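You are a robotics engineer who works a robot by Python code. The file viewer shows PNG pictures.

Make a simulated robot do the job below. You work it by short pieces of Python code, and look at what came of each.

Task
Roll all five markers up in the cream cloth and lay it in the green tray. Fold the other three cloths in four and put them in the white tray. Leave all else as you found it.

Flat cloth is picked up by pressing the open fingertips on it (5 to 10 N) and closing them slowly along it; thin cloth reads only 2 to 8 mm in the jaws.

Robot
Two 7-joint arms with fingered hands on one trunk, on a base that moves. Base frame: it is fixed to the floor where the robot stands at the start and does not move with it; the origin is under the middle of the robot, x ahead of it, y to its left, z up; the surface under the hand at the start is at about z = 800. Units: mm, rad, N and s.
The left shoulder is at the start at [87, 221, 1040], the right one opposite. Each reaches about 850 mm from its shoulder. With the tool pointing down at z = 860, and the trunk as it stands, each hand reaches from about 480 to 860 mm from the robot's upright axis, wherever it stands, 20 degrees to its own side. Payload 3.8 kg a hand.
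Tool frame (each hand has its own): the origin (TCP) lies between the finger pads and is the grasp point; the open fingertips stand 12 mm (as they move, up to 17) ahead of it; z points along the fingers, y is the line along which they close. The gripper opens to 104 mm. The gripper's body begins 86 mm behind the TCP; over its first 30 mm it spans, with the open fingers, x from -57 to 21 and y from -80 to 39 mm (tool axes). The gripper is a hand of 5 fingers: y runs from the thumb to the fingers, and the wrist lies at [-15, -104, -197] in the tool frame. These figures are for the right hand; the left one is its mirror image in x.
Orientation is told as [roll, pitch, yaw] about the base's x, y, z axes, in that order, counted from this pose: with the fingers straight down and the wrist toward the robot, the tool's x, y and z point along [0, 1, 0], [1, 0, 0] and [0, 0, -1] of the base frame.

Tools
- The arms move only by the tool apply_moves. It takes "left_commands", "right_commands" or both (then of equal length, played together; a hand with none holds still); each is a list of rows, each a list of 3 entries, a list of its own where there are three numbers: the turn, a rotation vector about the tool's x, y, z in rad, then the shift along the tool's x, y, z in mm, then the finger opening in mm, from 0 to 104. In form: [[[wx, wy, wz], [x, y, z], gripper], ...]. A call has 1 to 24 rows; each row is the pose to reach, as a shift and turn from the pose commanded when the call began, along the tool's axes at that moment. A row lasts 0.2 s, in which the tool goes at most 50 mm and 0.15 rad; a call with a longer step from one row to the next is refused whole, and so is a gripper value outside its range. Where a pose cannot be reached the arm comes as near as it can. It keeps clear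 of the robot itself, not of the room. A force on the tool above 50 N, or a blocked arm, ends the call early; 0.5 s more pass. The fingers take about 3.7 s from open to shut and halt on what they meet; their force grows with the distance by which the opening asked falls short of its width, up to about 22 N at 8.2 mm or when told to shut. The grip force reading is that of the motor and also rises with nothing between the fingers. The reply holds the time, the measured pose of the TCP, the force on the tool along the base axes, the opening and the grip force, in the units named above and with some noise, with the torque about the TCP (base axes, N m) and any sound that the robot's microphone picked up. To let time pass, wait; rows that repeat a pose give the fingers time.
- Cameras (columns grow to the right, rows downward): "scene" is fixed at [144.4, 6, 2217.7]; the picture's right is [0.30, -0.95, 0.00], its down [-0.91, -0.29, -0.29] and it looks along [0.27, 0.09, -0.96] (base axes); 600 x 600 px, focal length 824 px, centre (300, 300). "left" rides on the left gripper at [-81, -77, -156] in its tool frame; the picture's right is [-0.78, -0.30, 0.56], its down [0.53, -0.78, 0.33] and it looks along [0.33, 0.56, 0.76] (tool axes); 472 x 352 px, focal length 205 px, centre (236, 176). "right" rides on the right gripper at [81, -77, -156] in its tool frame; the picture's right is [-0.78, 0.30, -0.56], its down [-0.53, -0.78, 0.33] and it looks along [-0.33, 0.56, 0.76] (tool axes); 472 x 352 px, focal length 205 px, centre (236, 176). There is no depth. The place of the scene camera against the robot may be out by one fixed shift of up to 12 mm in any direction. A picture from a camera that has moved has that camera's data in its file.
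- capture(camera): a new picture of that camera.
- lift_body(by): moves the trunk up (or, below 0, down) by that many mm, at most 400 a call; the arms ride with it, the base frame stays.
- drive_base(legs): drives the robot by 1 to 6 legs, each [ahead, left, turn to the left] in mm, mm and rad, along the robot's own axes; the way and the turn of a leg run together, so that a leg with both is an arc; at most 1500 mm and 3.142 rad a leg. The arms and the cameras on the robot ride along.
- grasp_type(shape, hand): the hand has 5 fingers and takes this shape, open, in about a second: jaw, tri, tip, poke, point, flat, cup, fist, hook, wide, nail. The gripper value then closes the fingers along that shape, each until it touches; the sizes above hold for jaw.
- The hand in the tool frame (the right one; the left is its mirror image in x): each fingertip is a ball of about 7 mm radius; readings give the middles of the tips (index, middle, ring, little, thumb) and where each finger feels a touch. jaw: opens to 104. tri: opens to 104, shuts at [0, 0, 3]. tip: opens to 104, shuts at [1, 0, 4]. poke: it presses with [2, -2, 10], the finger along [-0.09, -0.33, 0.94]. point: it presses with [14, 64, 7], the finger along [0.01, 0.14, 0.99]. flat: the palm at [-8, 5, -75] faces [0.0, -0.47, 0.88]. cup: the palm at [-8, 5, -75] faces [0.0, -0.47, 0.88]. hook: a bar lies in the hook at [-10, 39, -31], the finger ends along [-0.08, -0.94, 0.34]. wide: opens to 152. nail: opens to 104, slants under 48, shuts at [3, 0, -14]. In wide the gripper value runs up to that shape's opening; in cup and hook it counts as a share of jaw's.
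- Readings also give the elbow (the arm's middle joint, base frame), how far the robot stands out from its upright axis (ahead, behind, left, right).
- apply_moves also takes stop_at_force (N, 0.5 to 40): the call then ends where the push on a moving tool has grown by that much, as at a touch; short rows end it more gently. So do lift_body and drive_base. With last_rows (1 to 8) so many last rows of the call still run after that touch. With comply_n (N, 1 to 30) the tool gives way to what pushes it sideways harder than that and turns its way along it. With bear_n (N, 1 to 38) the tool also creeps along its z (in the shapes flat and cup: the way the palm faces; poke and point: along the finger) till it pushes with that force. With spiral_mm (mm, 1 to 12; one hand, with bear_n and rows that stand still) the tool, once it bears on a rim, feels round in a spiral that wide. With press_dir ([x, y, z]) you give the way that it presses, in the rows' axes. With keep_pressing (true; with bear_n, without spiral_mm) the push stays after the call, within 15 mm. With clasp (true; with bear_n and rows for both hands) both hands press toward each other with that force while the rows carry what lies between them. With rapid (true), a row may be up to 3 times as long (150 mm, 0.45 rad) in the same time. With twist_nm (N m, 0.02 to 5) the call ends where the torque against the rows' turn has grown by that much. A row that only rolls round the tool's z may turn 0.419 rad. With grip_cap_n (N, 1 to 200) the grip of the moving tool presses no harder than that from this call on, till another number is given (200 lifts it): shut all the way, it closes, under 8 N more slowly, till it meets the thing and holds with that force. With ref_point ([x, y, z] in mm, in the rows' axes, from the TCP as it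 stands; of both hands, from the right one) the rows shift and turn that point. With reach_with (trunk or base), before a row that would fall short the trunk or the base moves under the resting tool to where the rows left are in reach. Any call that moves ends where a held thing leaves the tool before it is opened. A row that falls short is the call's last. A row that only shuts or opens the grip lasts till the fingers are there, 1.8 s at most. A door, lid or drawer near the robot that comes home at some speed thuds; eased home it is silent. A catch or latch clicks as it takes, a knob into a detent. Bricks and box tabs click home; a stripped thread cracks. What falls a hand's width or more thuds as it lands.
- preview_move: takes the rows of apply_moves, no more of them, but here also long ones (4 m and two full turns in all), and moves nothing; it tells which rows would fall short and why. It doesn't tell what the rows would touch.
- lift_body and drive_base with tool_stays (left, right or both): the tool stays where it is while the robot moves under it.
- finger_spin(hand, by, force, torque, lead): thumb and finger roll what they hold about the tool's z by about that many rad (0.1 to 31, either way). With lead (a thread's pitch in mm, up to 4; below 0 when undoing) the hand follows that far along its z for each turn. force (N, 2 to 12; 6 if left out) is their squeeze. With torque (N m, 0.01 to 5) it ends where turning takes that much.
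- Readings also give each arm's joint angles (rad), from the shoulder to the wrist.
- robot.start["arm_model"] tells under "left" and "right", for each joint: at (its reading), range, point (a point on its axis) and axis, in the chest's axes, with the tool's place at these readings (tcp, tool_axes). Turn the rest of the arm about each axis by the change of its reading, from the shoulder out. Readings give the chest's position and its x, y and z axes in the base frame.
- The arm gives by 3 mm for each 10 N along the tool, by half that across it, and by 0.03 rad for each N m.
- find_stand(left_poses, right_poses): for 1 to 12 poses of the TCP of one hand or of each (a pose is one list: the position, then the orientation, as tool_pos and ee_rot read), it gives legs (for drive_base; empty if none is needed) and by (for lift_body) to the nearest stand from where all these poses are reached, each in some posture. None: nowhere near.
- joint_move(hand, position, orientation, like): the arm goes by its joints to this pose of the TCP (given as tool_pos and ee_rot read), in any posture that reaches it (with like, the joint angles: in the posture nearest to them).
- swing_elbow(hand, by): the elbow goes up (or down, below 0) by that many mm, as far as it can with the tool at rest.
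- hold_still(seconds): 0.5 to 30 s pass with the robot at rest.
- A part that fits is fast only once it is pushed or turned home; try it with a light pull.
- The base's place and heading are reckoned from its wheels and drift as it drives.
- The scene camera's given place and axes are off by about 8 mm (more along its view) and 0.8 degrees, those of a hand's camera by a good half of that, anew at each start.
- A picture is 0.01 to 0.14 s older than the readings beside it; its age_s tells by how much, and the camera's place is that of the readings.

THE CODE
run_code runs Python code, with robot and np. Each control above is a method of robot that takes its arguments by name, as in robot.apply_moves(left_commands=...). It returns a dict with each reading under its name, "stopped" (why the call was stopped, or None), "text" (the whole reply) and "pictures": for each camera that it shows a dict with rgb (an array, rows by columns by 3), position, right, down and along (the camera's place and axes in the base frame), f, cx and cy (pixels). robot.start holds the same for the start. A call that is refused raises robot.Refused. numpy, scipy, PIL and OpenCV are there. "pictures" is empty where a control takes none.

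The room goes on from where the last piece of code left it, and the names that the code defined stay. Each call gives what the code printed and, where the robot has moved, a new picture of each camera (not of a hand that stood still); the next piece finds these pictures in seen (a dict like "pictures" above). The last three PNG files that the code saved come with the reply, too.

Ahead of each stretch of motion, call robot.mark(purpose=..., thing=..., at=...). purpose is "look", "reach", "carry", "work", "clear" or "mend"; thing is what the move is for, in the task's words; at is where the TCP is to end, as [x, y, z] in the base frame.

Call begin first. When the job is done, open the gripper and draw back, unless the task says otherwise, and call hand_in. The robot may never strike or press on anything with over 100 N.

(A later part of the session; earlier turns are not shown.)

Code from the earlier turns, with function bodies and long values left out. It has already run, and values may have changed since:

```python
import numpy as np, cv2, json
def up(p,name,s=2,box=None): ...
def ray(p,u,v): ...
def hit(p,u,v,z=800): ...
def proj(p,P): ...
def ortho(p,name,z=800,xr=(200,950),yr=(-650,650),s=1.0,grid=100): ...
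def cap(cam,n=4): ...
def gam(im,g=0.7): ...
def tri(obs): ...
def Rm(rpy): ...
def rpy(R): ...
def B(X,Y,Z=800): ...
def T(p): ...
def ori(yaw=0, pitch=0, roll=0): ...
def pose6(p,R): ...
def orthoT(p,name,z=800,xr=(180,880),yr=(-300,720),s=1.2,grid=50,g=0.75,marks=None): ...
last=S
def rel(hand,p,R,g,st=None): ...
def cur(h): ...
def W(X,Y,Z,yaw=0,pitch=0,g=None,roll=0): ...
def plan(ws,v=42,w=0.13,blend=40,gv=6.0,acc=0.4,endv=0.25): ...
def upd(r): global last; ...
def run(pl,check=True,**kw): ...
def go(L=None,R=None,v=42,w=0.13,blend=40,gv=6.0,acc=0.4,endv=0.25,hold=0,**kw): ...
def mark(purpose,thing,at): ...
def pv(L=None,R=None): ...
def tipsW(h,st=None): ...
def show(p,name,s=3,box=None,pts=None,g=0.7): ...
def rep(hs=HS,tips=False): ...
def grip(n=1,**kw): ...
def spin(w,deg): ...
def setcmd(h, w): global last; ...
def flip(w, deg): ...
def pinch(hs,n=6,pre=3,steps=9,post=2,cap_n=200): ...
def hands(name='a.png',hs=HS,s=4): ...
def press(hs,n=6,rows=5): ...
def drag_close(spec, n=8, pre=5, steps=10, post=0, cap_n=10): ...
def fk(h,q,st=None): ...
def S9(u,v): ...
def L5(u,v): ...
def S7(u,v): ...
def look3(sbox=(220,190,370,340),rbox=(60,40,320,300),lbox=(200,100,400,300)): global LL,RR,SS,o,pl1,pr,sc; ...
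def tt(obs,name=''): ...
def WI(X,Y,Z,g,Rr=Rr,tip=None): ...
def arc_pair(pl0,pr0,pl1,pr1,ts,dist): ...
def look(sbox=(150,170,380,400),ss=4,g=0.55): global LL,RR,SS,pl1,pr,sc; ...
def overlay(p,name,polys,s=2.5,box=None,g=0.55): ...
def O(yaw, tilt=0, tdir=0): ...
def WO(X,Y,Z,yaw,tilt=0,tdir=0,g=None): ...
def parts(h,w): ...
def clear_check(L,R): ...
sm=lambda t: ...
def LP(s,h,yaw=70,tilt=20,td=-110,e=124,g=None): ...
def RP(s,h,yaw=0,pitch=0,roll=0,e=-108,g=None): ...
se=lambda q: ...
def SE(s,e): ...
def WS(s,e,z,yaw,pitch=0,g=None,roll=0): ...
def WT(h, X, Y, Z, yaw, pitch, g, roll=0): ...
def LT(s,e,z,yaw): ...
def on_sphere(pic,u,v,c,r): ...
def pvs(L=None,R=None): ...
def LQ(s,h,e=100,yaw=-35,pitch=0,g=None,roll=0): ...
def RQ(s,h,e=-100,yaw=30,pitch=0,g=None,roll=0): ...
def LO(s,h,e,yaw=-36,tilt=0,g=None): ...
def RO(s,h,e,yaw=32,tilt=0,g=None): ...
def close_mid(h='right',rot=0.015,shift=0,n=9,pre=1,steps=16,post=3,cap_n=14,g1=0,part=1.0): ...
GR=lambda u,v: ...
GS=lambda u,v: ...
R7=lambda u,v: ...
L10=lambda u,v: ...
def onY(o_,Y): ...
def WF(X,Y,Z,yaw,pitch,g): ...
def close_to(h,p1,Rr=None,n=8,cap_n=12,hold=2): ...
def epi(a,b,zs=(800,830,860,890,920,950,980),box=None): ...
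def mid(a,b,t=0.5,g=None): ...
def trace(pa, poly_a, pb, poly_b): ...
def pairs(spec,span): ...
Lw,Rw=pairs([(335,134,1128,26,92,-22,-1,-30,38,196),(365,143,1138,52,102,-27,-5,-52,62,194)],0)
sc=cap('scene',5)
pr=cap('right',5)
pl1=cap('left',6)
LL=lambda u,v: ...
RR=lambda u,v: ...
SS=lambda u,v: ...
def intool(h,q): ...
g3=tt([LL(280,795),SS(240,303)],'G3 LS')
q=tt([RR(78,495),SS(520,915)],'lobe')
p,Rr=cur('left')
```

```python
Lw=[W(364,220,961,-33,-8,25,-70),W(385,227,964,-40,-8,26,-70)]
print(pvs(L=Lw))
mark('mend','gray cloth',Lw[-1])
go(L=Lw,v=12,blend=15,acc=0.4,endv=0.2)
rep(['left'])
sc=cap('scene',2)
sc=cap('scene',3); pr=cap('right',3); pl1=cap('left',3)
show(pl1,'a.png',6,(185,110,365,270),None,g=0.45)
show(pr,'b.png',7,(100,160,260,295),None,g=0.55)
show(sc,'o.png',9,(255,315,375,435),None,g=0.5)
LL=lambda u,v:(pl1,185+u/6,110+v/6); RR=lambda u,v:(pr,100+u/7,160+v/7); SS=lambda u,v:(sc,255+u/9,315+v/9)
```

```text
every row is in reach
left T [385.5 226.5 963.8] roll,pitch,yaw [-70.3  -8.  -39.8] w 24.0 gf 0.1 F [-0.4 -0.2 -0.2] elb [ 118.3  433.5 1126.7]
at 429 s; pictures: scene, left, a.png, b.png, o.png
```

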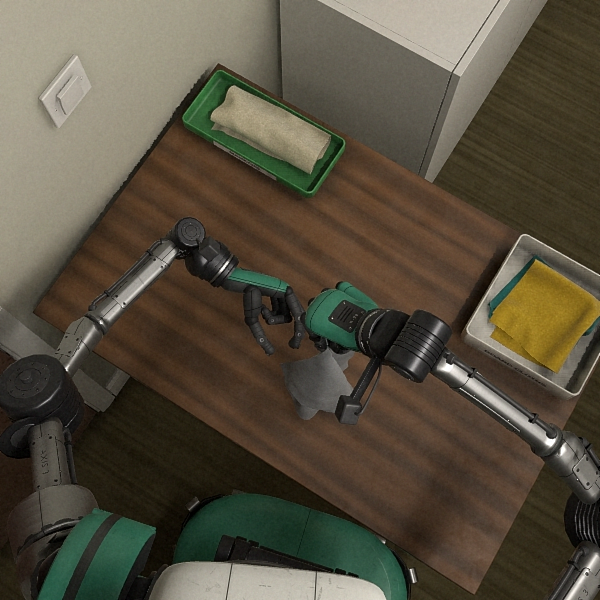

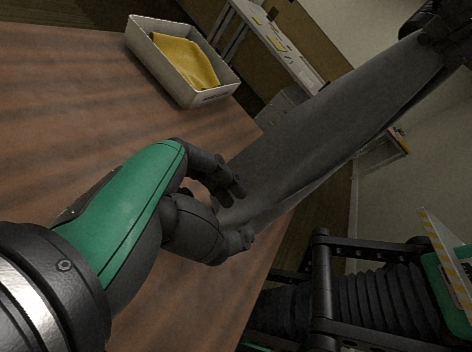

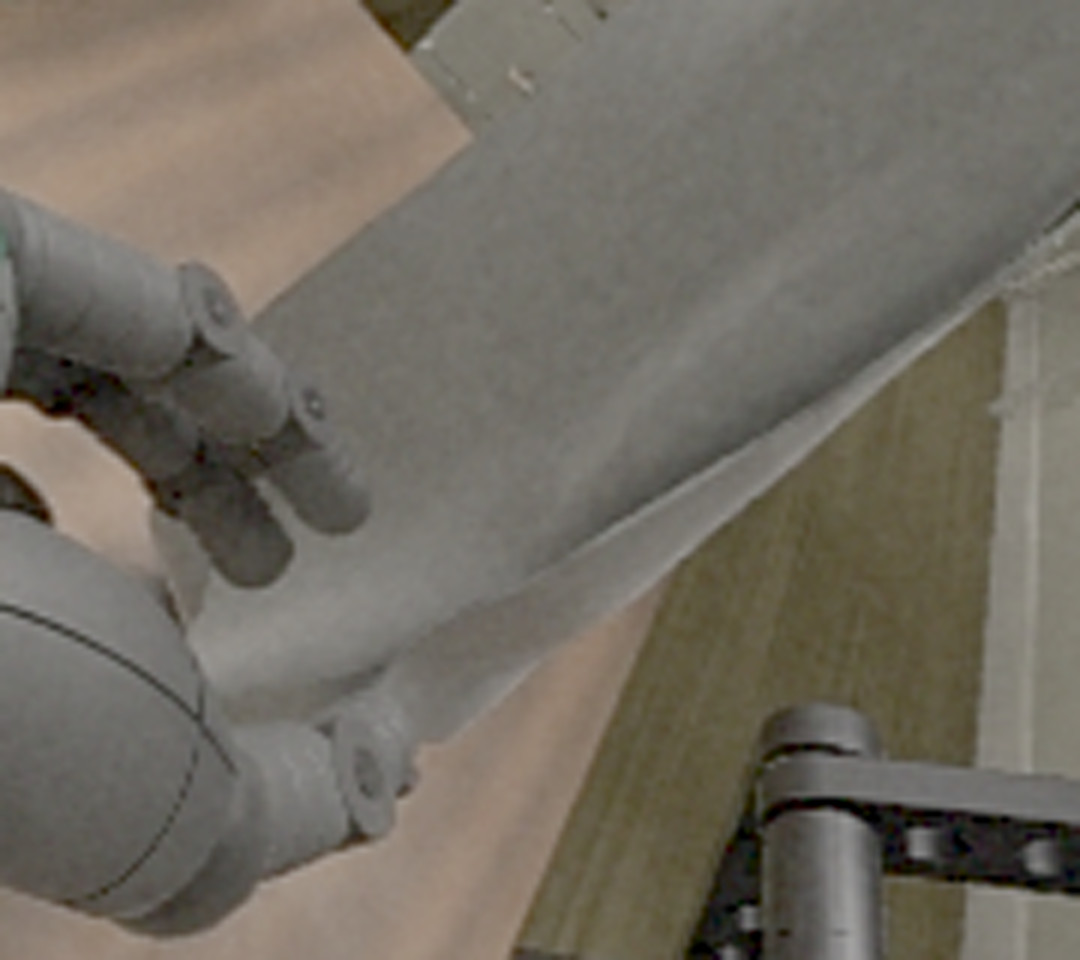

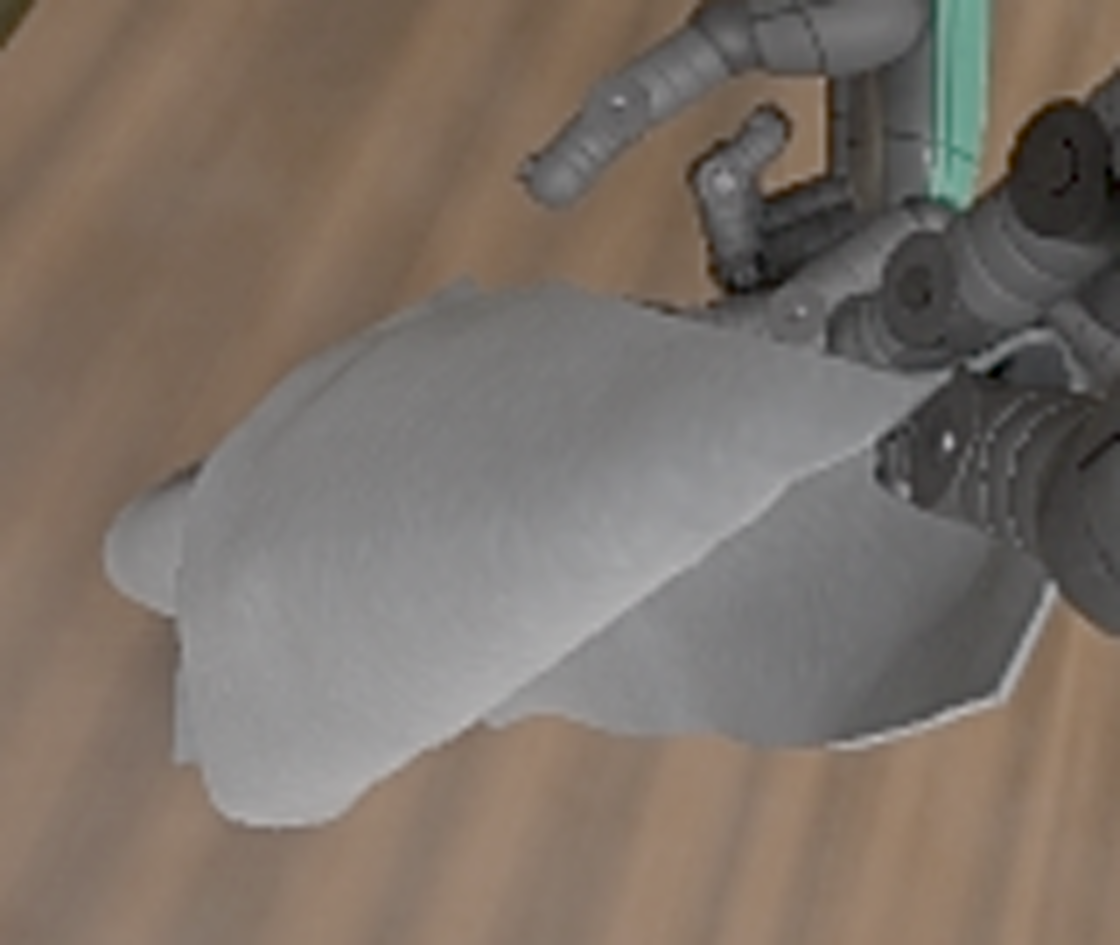

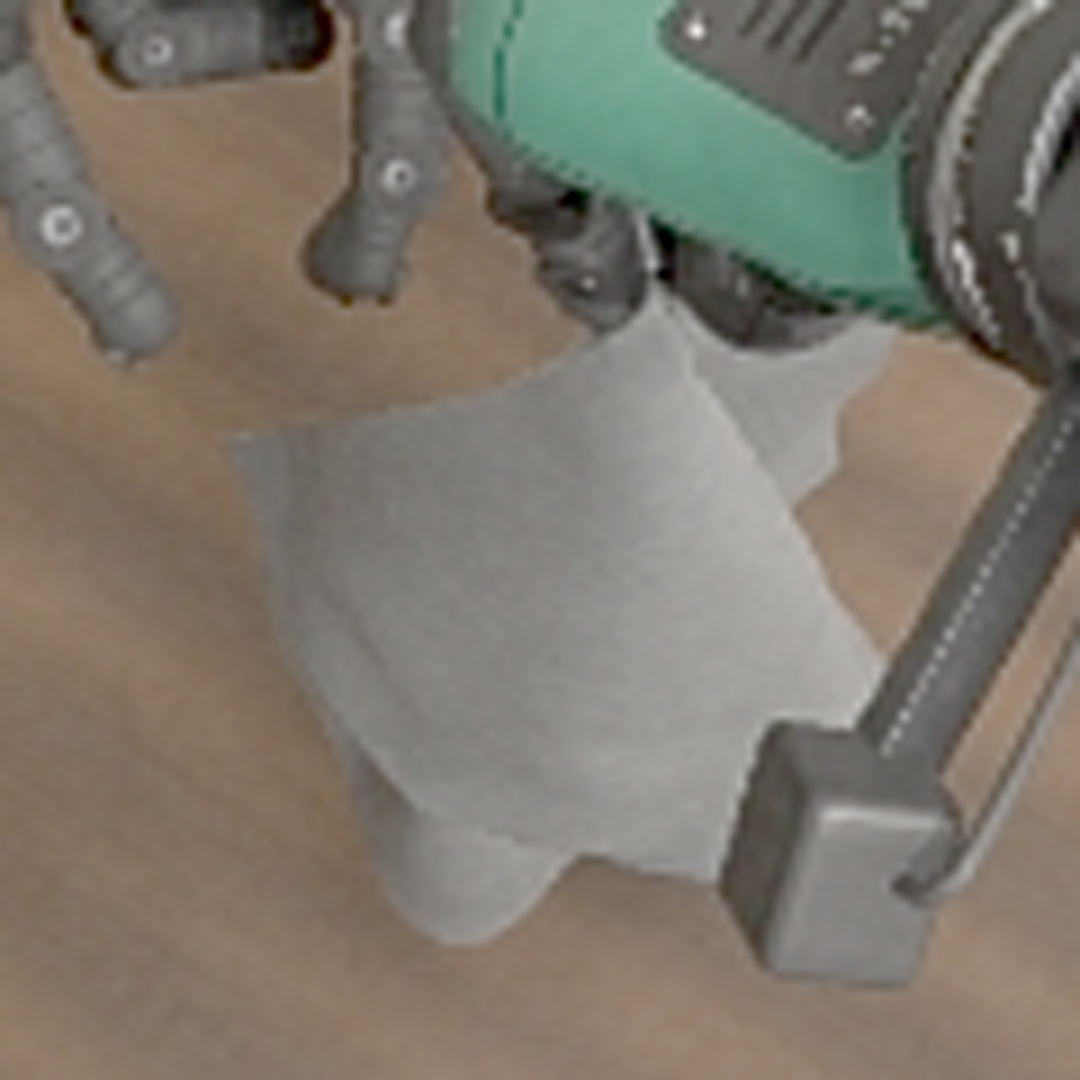

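```python
p,Rr=cur('left'); tp=[T(p+Rr@np.array(d)) for d in last['left_fingertips']]
print(tp[0],tp[1],tp[4])
oS=T(hit(*SS(137,322),tp[4][2]))-tp[4]; print('scene thumb off',oS)
oS2=T(hit(*SS(368,265),tp[0][2]))-tp[0]; print('scene index off',oS2)
oR=T(hit(*RR(555,180),tp[4][2]))-tp[4]; print('right thumb off',oR)
for z in (925,932,940):
    a=T(hit(*SS(232,437),z))-oS; b=T(hit(*RR(470,278),z))-oR; print(z,a,b,intool('left',a),intool('left',b), ((proj(pl1,B(*a))-[185,110])*6).round())
print('edge'); 
for uv in [(400,655),(450,612),(530,580),(620,520),(720,455),(820,400)]:
    best=None; o,d=ray(*LL(*uv))
    for t in np.arange(150,330,1.):
        P=o+d/np.linalg.norm(d)*t; s=(proj(sc,P+B(*oS))-[255,315])*9
        e=np.array([(232,437),(300,425),(400,408),(480,392),(540,365),(600,335)],float); yy=np.interp(s[0],e[:,0],e[:,1])
        if 225<s[0]<600 and (best is None or abs(yy-s[1])<best[0]): best=(abs(yy-s[1]),P)
    if best: print(uv,round(best[0]),T(best[1]),intool('left',T(best[1])))
print('lower edge',[intool('left',T(hit(*SS(*uv),z))-oS) for uv,z in [((260,540),926),((285,650),918),((340,735),910)]])
```

```text
[396.8 207.4 968. ] [398.8 213.9 951.1] [367.9 237.1 965.8]
scene thumb off [-6.3 -0.8  0. ]
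scene index off [-5.8  0.  -0. ]
right thumb off [-7.1 -8.3  0. ]
925 [366.5 217.8 925. ] [365.6 220.4 925. ] [31.  -3.5 31.1] [31.8 -5.8 29.9] [279. 759.]
932 [365.3 216.8 932. ] [364.4 217.9 932. ] [24.  -4.8 30.2] [24.3 -6.1 30. ] [308. 748.]
940 [363.9 215.8 940. ] [363. 215. 940.] [16.  -6.2 29.1] [15.7 -6.5 30.2] [343. 735.]
edge
(400, 655) 1 [368.2 206.6 954.4] [-0.   0.8 28. ]
(450, 612) 2 [368.7 201.8 965.2] [-11.7   2.7  27.4]
(530, 580) 1 [365.9 200.1 981.2] [-27.5  -0.5  25. ]
(620, 520) 1 [365.4 195.4 998.7] [-45.5  -0.3  22.8]
(720, 455) 0 [ 364.6  190.2 1016.2] [-63.7  -0.1  21. ]
(820, 400) 1 [ 362.9  186.7 1031.9] [-79.8  -1.3  19.2]
lower edge [array([23.6, -4.6, 49.1]), array([25. , -5. , 69.4]), array([26.4,  1. , 87.1])]
at 429 s; pictures: none, as the robot has not moved
```

```python
p,Rr=cur('left')
def TL(x,y,z,g=None): return (p+Rr@np.array([x,y,z],float),Rr,g)
Lw=[TL(0,-6,35,24),TL(0,-26,42,17)]
print(pvs(L=Lw))
mark('reach','second corner of the gray cloth',Lw[-1])
go(L=Lw,v=10,blend=8,acc=0.4,endv=0.25,gv=4)
rep(['left'],True)
sc=cap('scene',3); pr=cap('right',3); pl1=cap('left',4)
show(pl1,'a.png',8,(185,130,320,260),None,g=0.4)
show(pr,'b.png',7,(100,160,260,295),None,g=0.55)
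show(sc,'o.png',9,(245,325,365,445),None,g=0.5)
LL=lambda u,v:(pl1,185+u/8,130+v/8); RR=lambda u,v:(pr,100+u/7,160+v/7); SS=lambda u,v:(sc,245+u/9,325+v/9)
```

```text
every row is in reach
left T [338.4 214.9 953.1] roll,pitch,yaw [-70.1  -8.  -39.7] w 15.6 gf 0.0 F [-0.3 -0.2 -0.4] elb [  75.3  456.3 1124. ]
  tips [[-9.0, 15.9, 3.7], [9.1, 15.3, 3.7], [24.9, -6.7, -54.4], [37.2, -8.1, -61.9], [0.5, -14.8, 3.1]] []
at 433 s; pictures: scene, left, a.png, b.png, o.png
```

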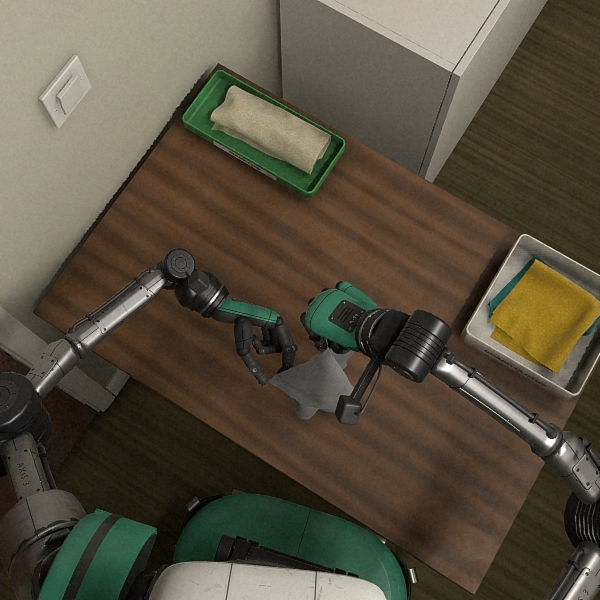

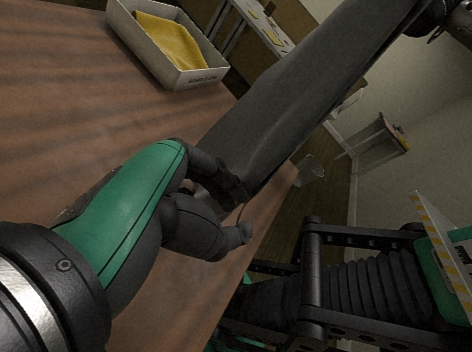

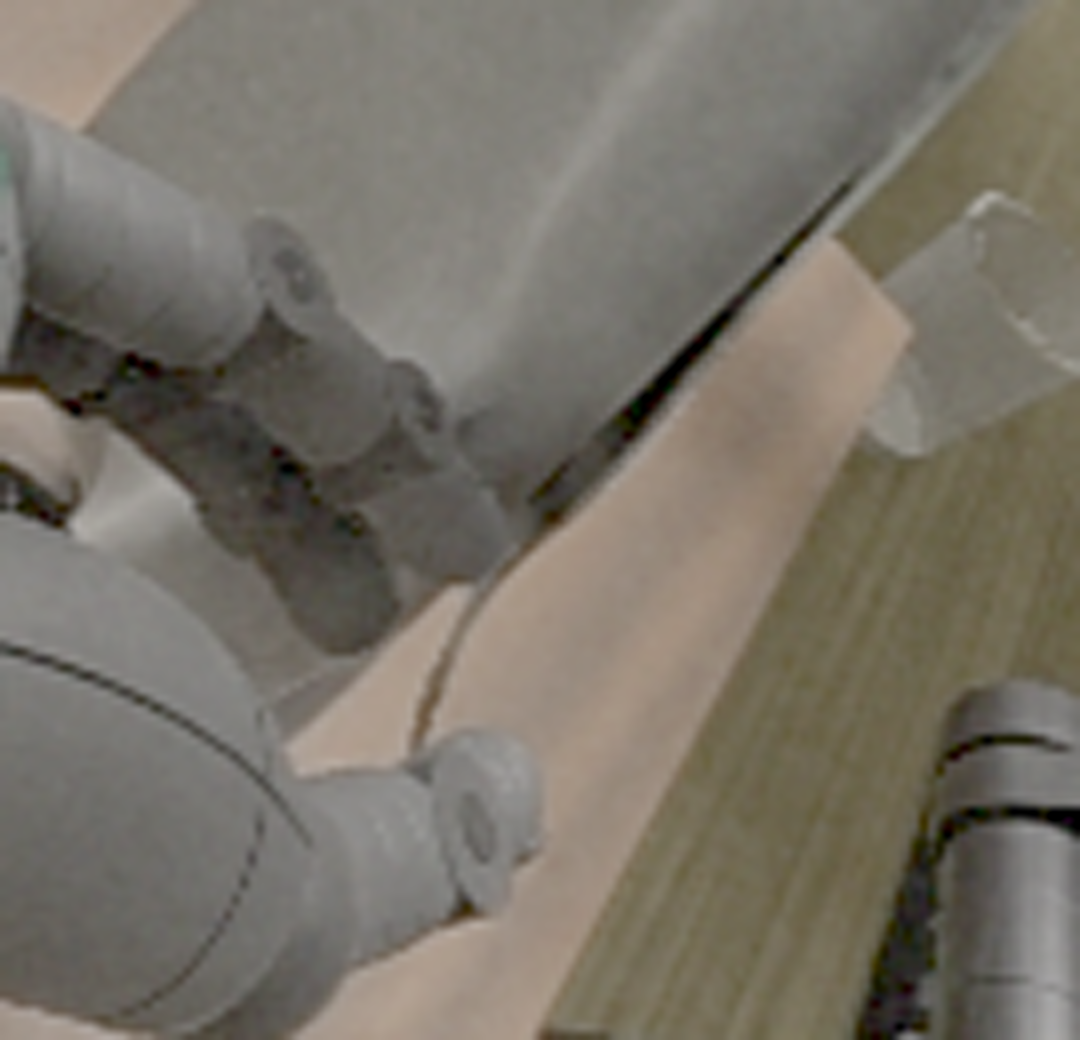

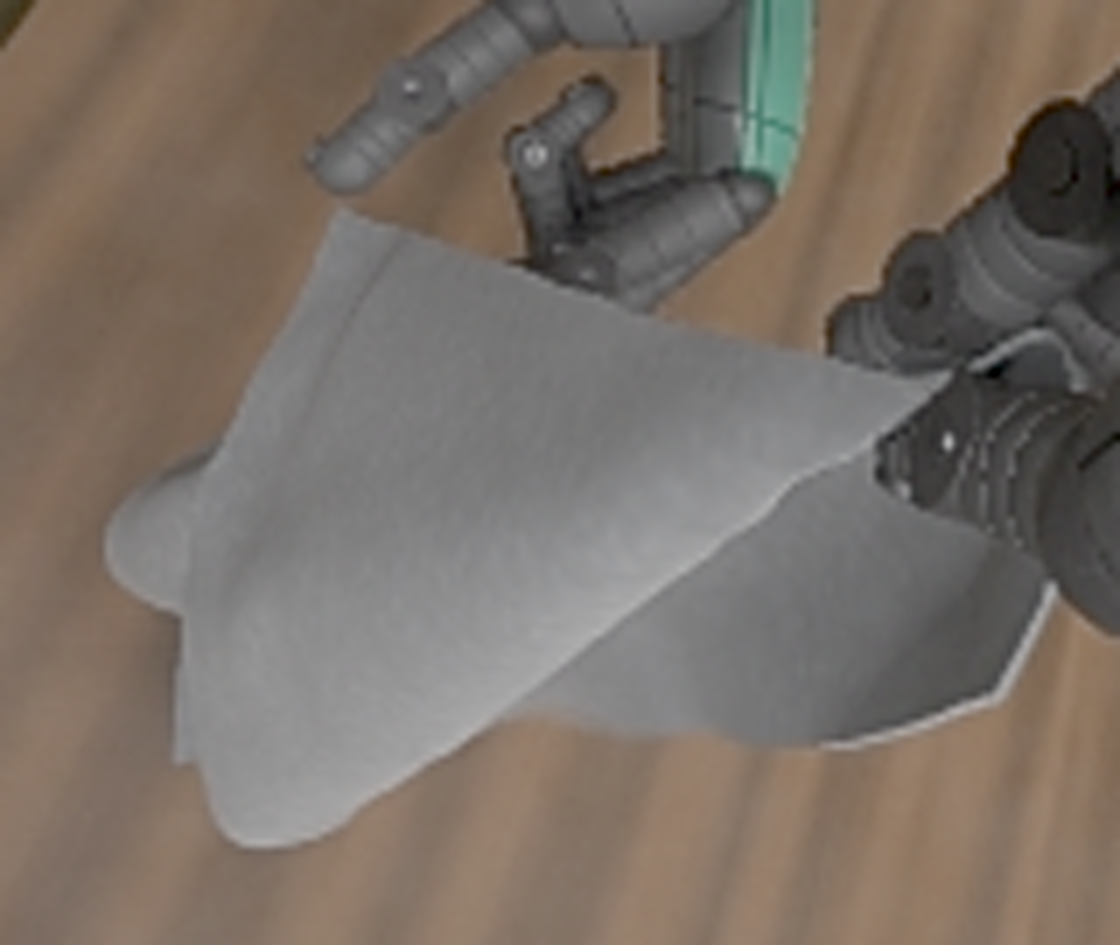

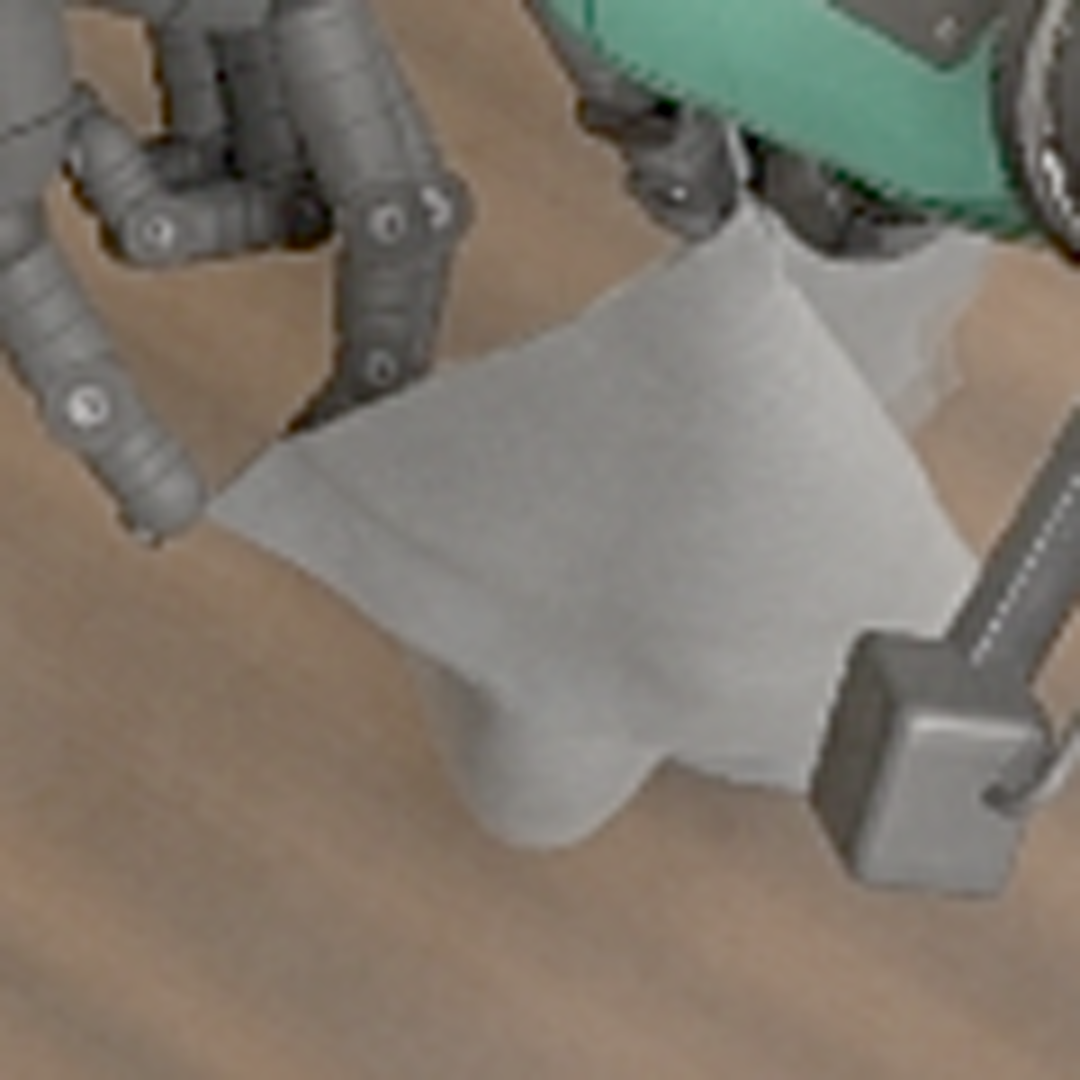

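```python
def camat(w):
    p,Rr=cur('left'); q=dict(pl1); M=w[1]@Rr.T
    q['position']=w[0]+M@(np.array(pl1['position'])-p)
    for k in ('right','down','along'): q[k]=M@np.array(pl1[k])
    return q
cA=camat(W(351.8,202,953.6,-30.1,-7.8,None,-70)); cB=camat(W(385.5,226.5,963.8,-39.8,-8,None,-70.3))
A_=lambda u,v:(cA,185+u/9,130+v/9); B_=lambda u,v:(cB,185+u/6,110+v/6)
print('crease C vs B'); trace(LL,[(680,10),(600,130),(530,230),(490,340)],B_,[(900,160),(850,200),(750,290),(670,360),(610,440),(560,510),(400,600),(230,660)])
print('crease C vs A'); trace(LL,[(680,10),(600,130),(530,230),(490,340)],A_,[(1040,10),(900,150),(790,290),(720,400),(680,470)])
p,Rr=cur('left'); tp=[T(p+Rr@np.array(d)) for d in last['left_fingertips']]; print(tp[0],tp[1],tp[4])
oS=T(hit(*SS(168,495),tp[4][2]))-tp[4]; oR=T(hit(*RR(342,168),tp[4][2]))-tp[4]; print(oS,oR)
for z in (932,940,948):
    a=T(hit(*SS(205,510),z))-oS; b=T(hit(*RR(340,208),z))-oR; print(z,a,b,intool('left',a), ((proj(pl1,B(*a))-[185,130])*8).round())
for uv,z in [((300,435),958),((420,375),990),((330,585),928),((450,665),918)]:
    a=T(hit(*SS(*uv),z))-oS; print(uv,a,intool('left',a),((proj(pl1,B(*a))-[185,130])*8).round())
```

```text
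crease C vs B
(680, 10) [674. 357.] [ 376.  164. 1008.] 0.2
(600, 130) [616. 432.] [371. 169. 993.] 0.2
(530, 230) [566. 502.] [368. 178. 982.] 0.2
(490, 340) [505. 541.] [359. 148. 942.] 0.4
crease C vs A
(680, 10) [866. 193.] [ 376.  153. 1003.] 0.1
(600, 130) [768. 324.] [372. 147. 980.] 0.1
(530, 230) [698. 439.] [367.  93. 925.] 0.1
(490, 340) [680. 470.] [ 364.  268. 1040.] 9.1
[347.1 199.1 958. ] [348.7 205.8 941.2] [325.2 222.3 953.7]
[-6.  -0.6 -0. ] [-8.4 -8.2  0. ]
932 [329.5 218.4 932. ] [330.4 221.1 932. ] [19.8 -6.1 10.4] [353. 817.]
940 [328.3 217.3 940. ] [329.8 218.2 940. ] [11.9 -7.4  9.2] [401. 796.]
948 [327.2 216.2 948. ] [329.2 215.2 948. ] [ 3.9 -8.7  7.9] [451. 775.]
(300, 435) [345.5 208.  958. ] [-6.1  9.1 -1.4] [428. 586.]
(420, 375) [359.8 192.1 990. ] [-39.7  25.5 -10.3] [575. 293.]
(330, 585) [330.4 193.1 928. ] [14.9 11.2 28.6] [423. 699.]
(450, 665) [331.1 168.6 918. ] [15.8 28.6 48.5] [457. 623.]
at 433 s; pictures: none, as the robot has not moved
```

```python
def WP(X,Y,Z,yaw,pitch,roll,g):
    Rr=ori(yaw,pitch,roll); return (B(X,Y,Z)-Rr@np.array([0,g/2+7.5,3.7]),Rr,g)
Lw=[WP(347,199,949,-15,-14,-68,17),WP(344,188,948,2,-18,-66,17)]
print(pvs(L=Lw),[T(w[0]) for w in Lw],parts('left',Lw[-1]))
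mark('reach','second corner of the gray cloth',Lw[-1])
go(L=Lw,v=8,w=0.11,blend=30,acc=0.4,endv=0.25,gv=4)
rep(['left'],True)
sc=cap('scene',3); pr=cap('right',3); pl1=cap('left',4)
show(pl1,'a.png',8,(185,130,320,260),None,g=0.4)
show(pr,'b.png',7,(100,160,260,295),None,g=0.55)
show(sc,'o.png',9,(245,325,365,445),None,g=0.5)
LL=lambda u,v:(pl1,185+u/8,130+v/8); RR=lambda u,v:(pr,100+u/7,160+v/7); SS=lambda u,v:(sc,245+u/9,325+v/9)
```

```text
every row is in reach [array([333.2, 206.2, 954.2]), array([329.1, 190.9, 954.4])] {'wrist': array([ 244.3,  374.1, 1049.7]), 'cam': array([ 294.6,  299.3, 1108.9])}
left T [328.9 190.  955.1] roll,pitch,yaw [-66.  -17.9   2. ] w 15.0 gf 0.0 F [ 0.  -0.1 -0.2] elb [ -29.6  502.5 1180.8]
  tips [[-9.0, 15.9, 3.7], [9.1, 15.3, 3.7], [24.9, -6.7, -54.4], [37.2, -8.1, -61.9], [0.5, -16.3, 3.2]] []
at 435 s; pictures: scene, left, a.png, b.png, o.png
```

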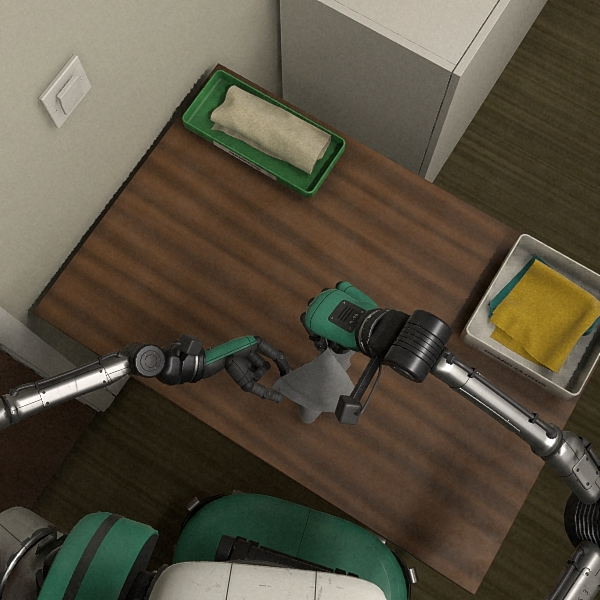

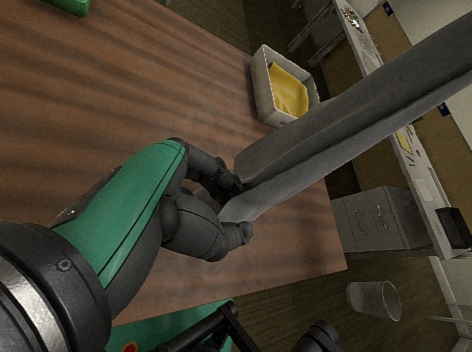

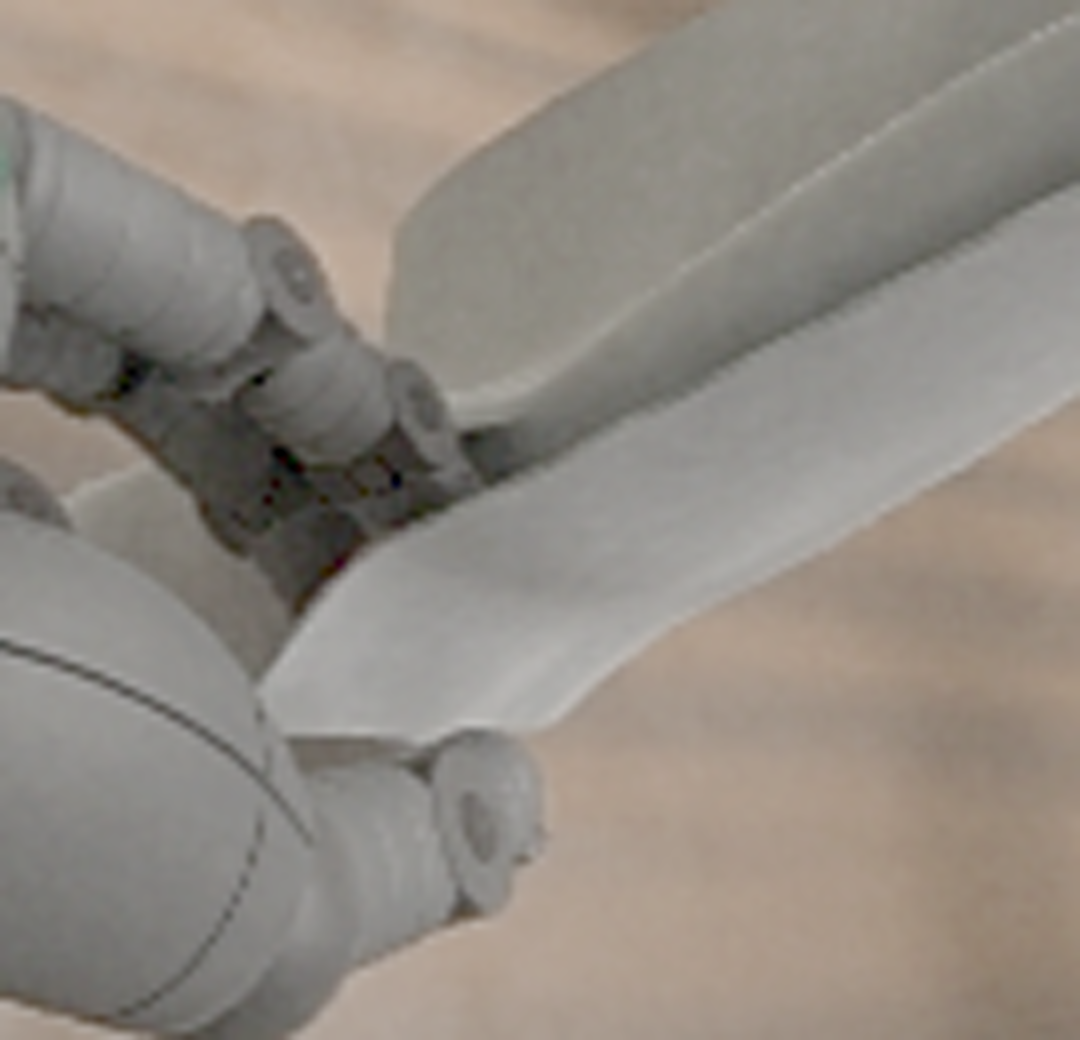

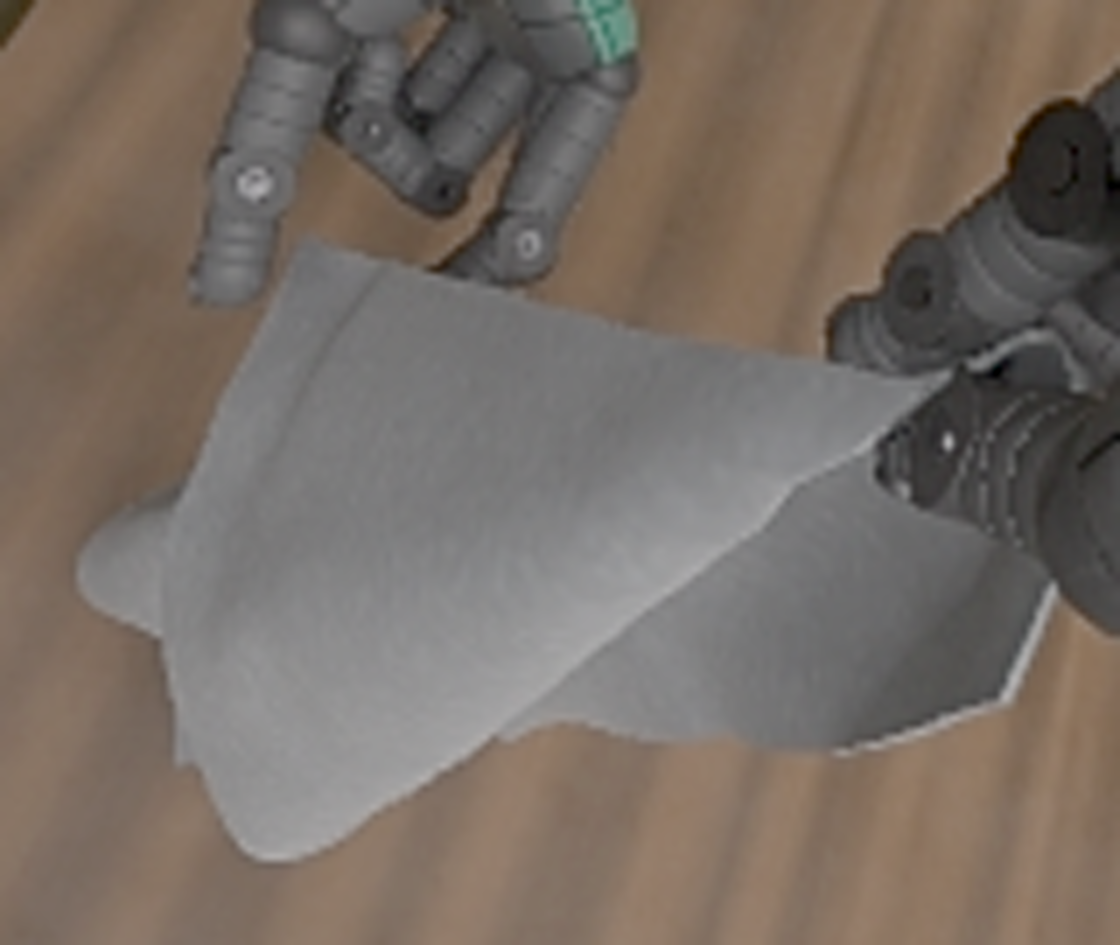

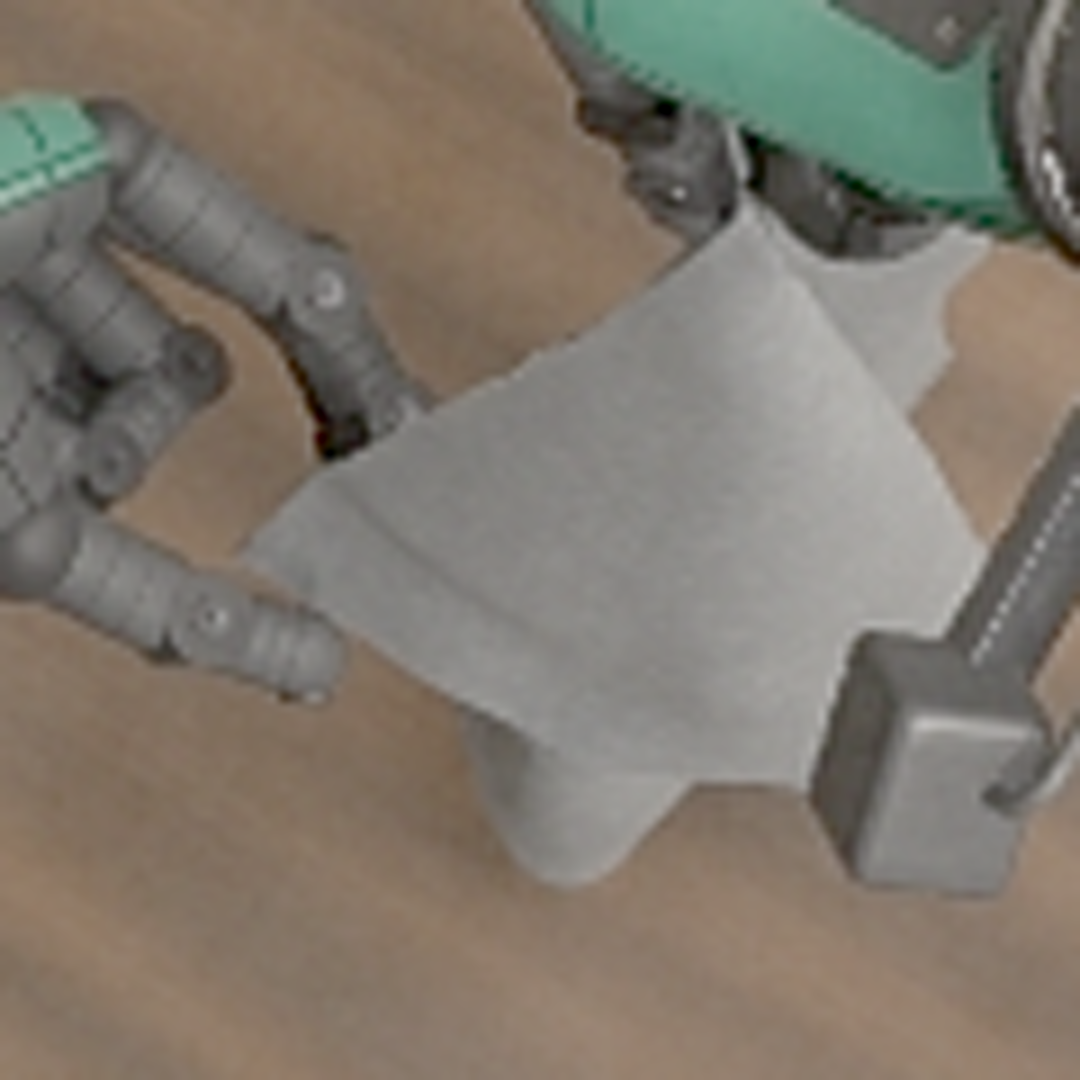

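```python
p,Rr=cur('left')
mark('work','second corner of the gray cloth',p)
close_to('left',p+Rr@np.array([0,-1.,1.]),n=4,cap_n=15,hold=4)
rep(tips=True)
sc=cap('scene',3); pr=cap('right',3); pl1=cap('left',4)
show(pl1,'a.png',8,(185,130,320,260),None,g=0.4)
show(pr,'b.png',7,(100,160,260,295),None,g=0.55)
show(sc,'o.png',9,(245,325,365,445),None,g=0.5)
```

```text
left T [328.5 190.  954.4] roll,pitch,yaw [-66.  -17.8   1.9] w 0.0 gf 15.1 F [-0.2 -0.1 -0.1] elb [ -30.5  502.3 1179.9]
  tips [[-8.2, 4.9, 4.8], [10.7, 4.1, 5.7], [25.3, -5.1, -65.1], [36.7, -6.0, -70.6], [1.6, -7.4, 3.9]] []
right T [ 384.3  149.6 1136.6] roll,pitch,yaw [ 0.1  0.1 83.9] w 0.0 gf 16.4 F [0.6 0.2 0.2] elb [ 362.5 -263.5 1217. ]
  tips [[11.1, -1.2, 3.1], [-10.1, 0.4, 3.8], [-24.1, -5.1, -66.0], [-36.5, -4.8, -71.3], [-0.9, -4.8, 3.2]] []
at 439 s; pictures: scene, left, a.png, b.png, o.png
```

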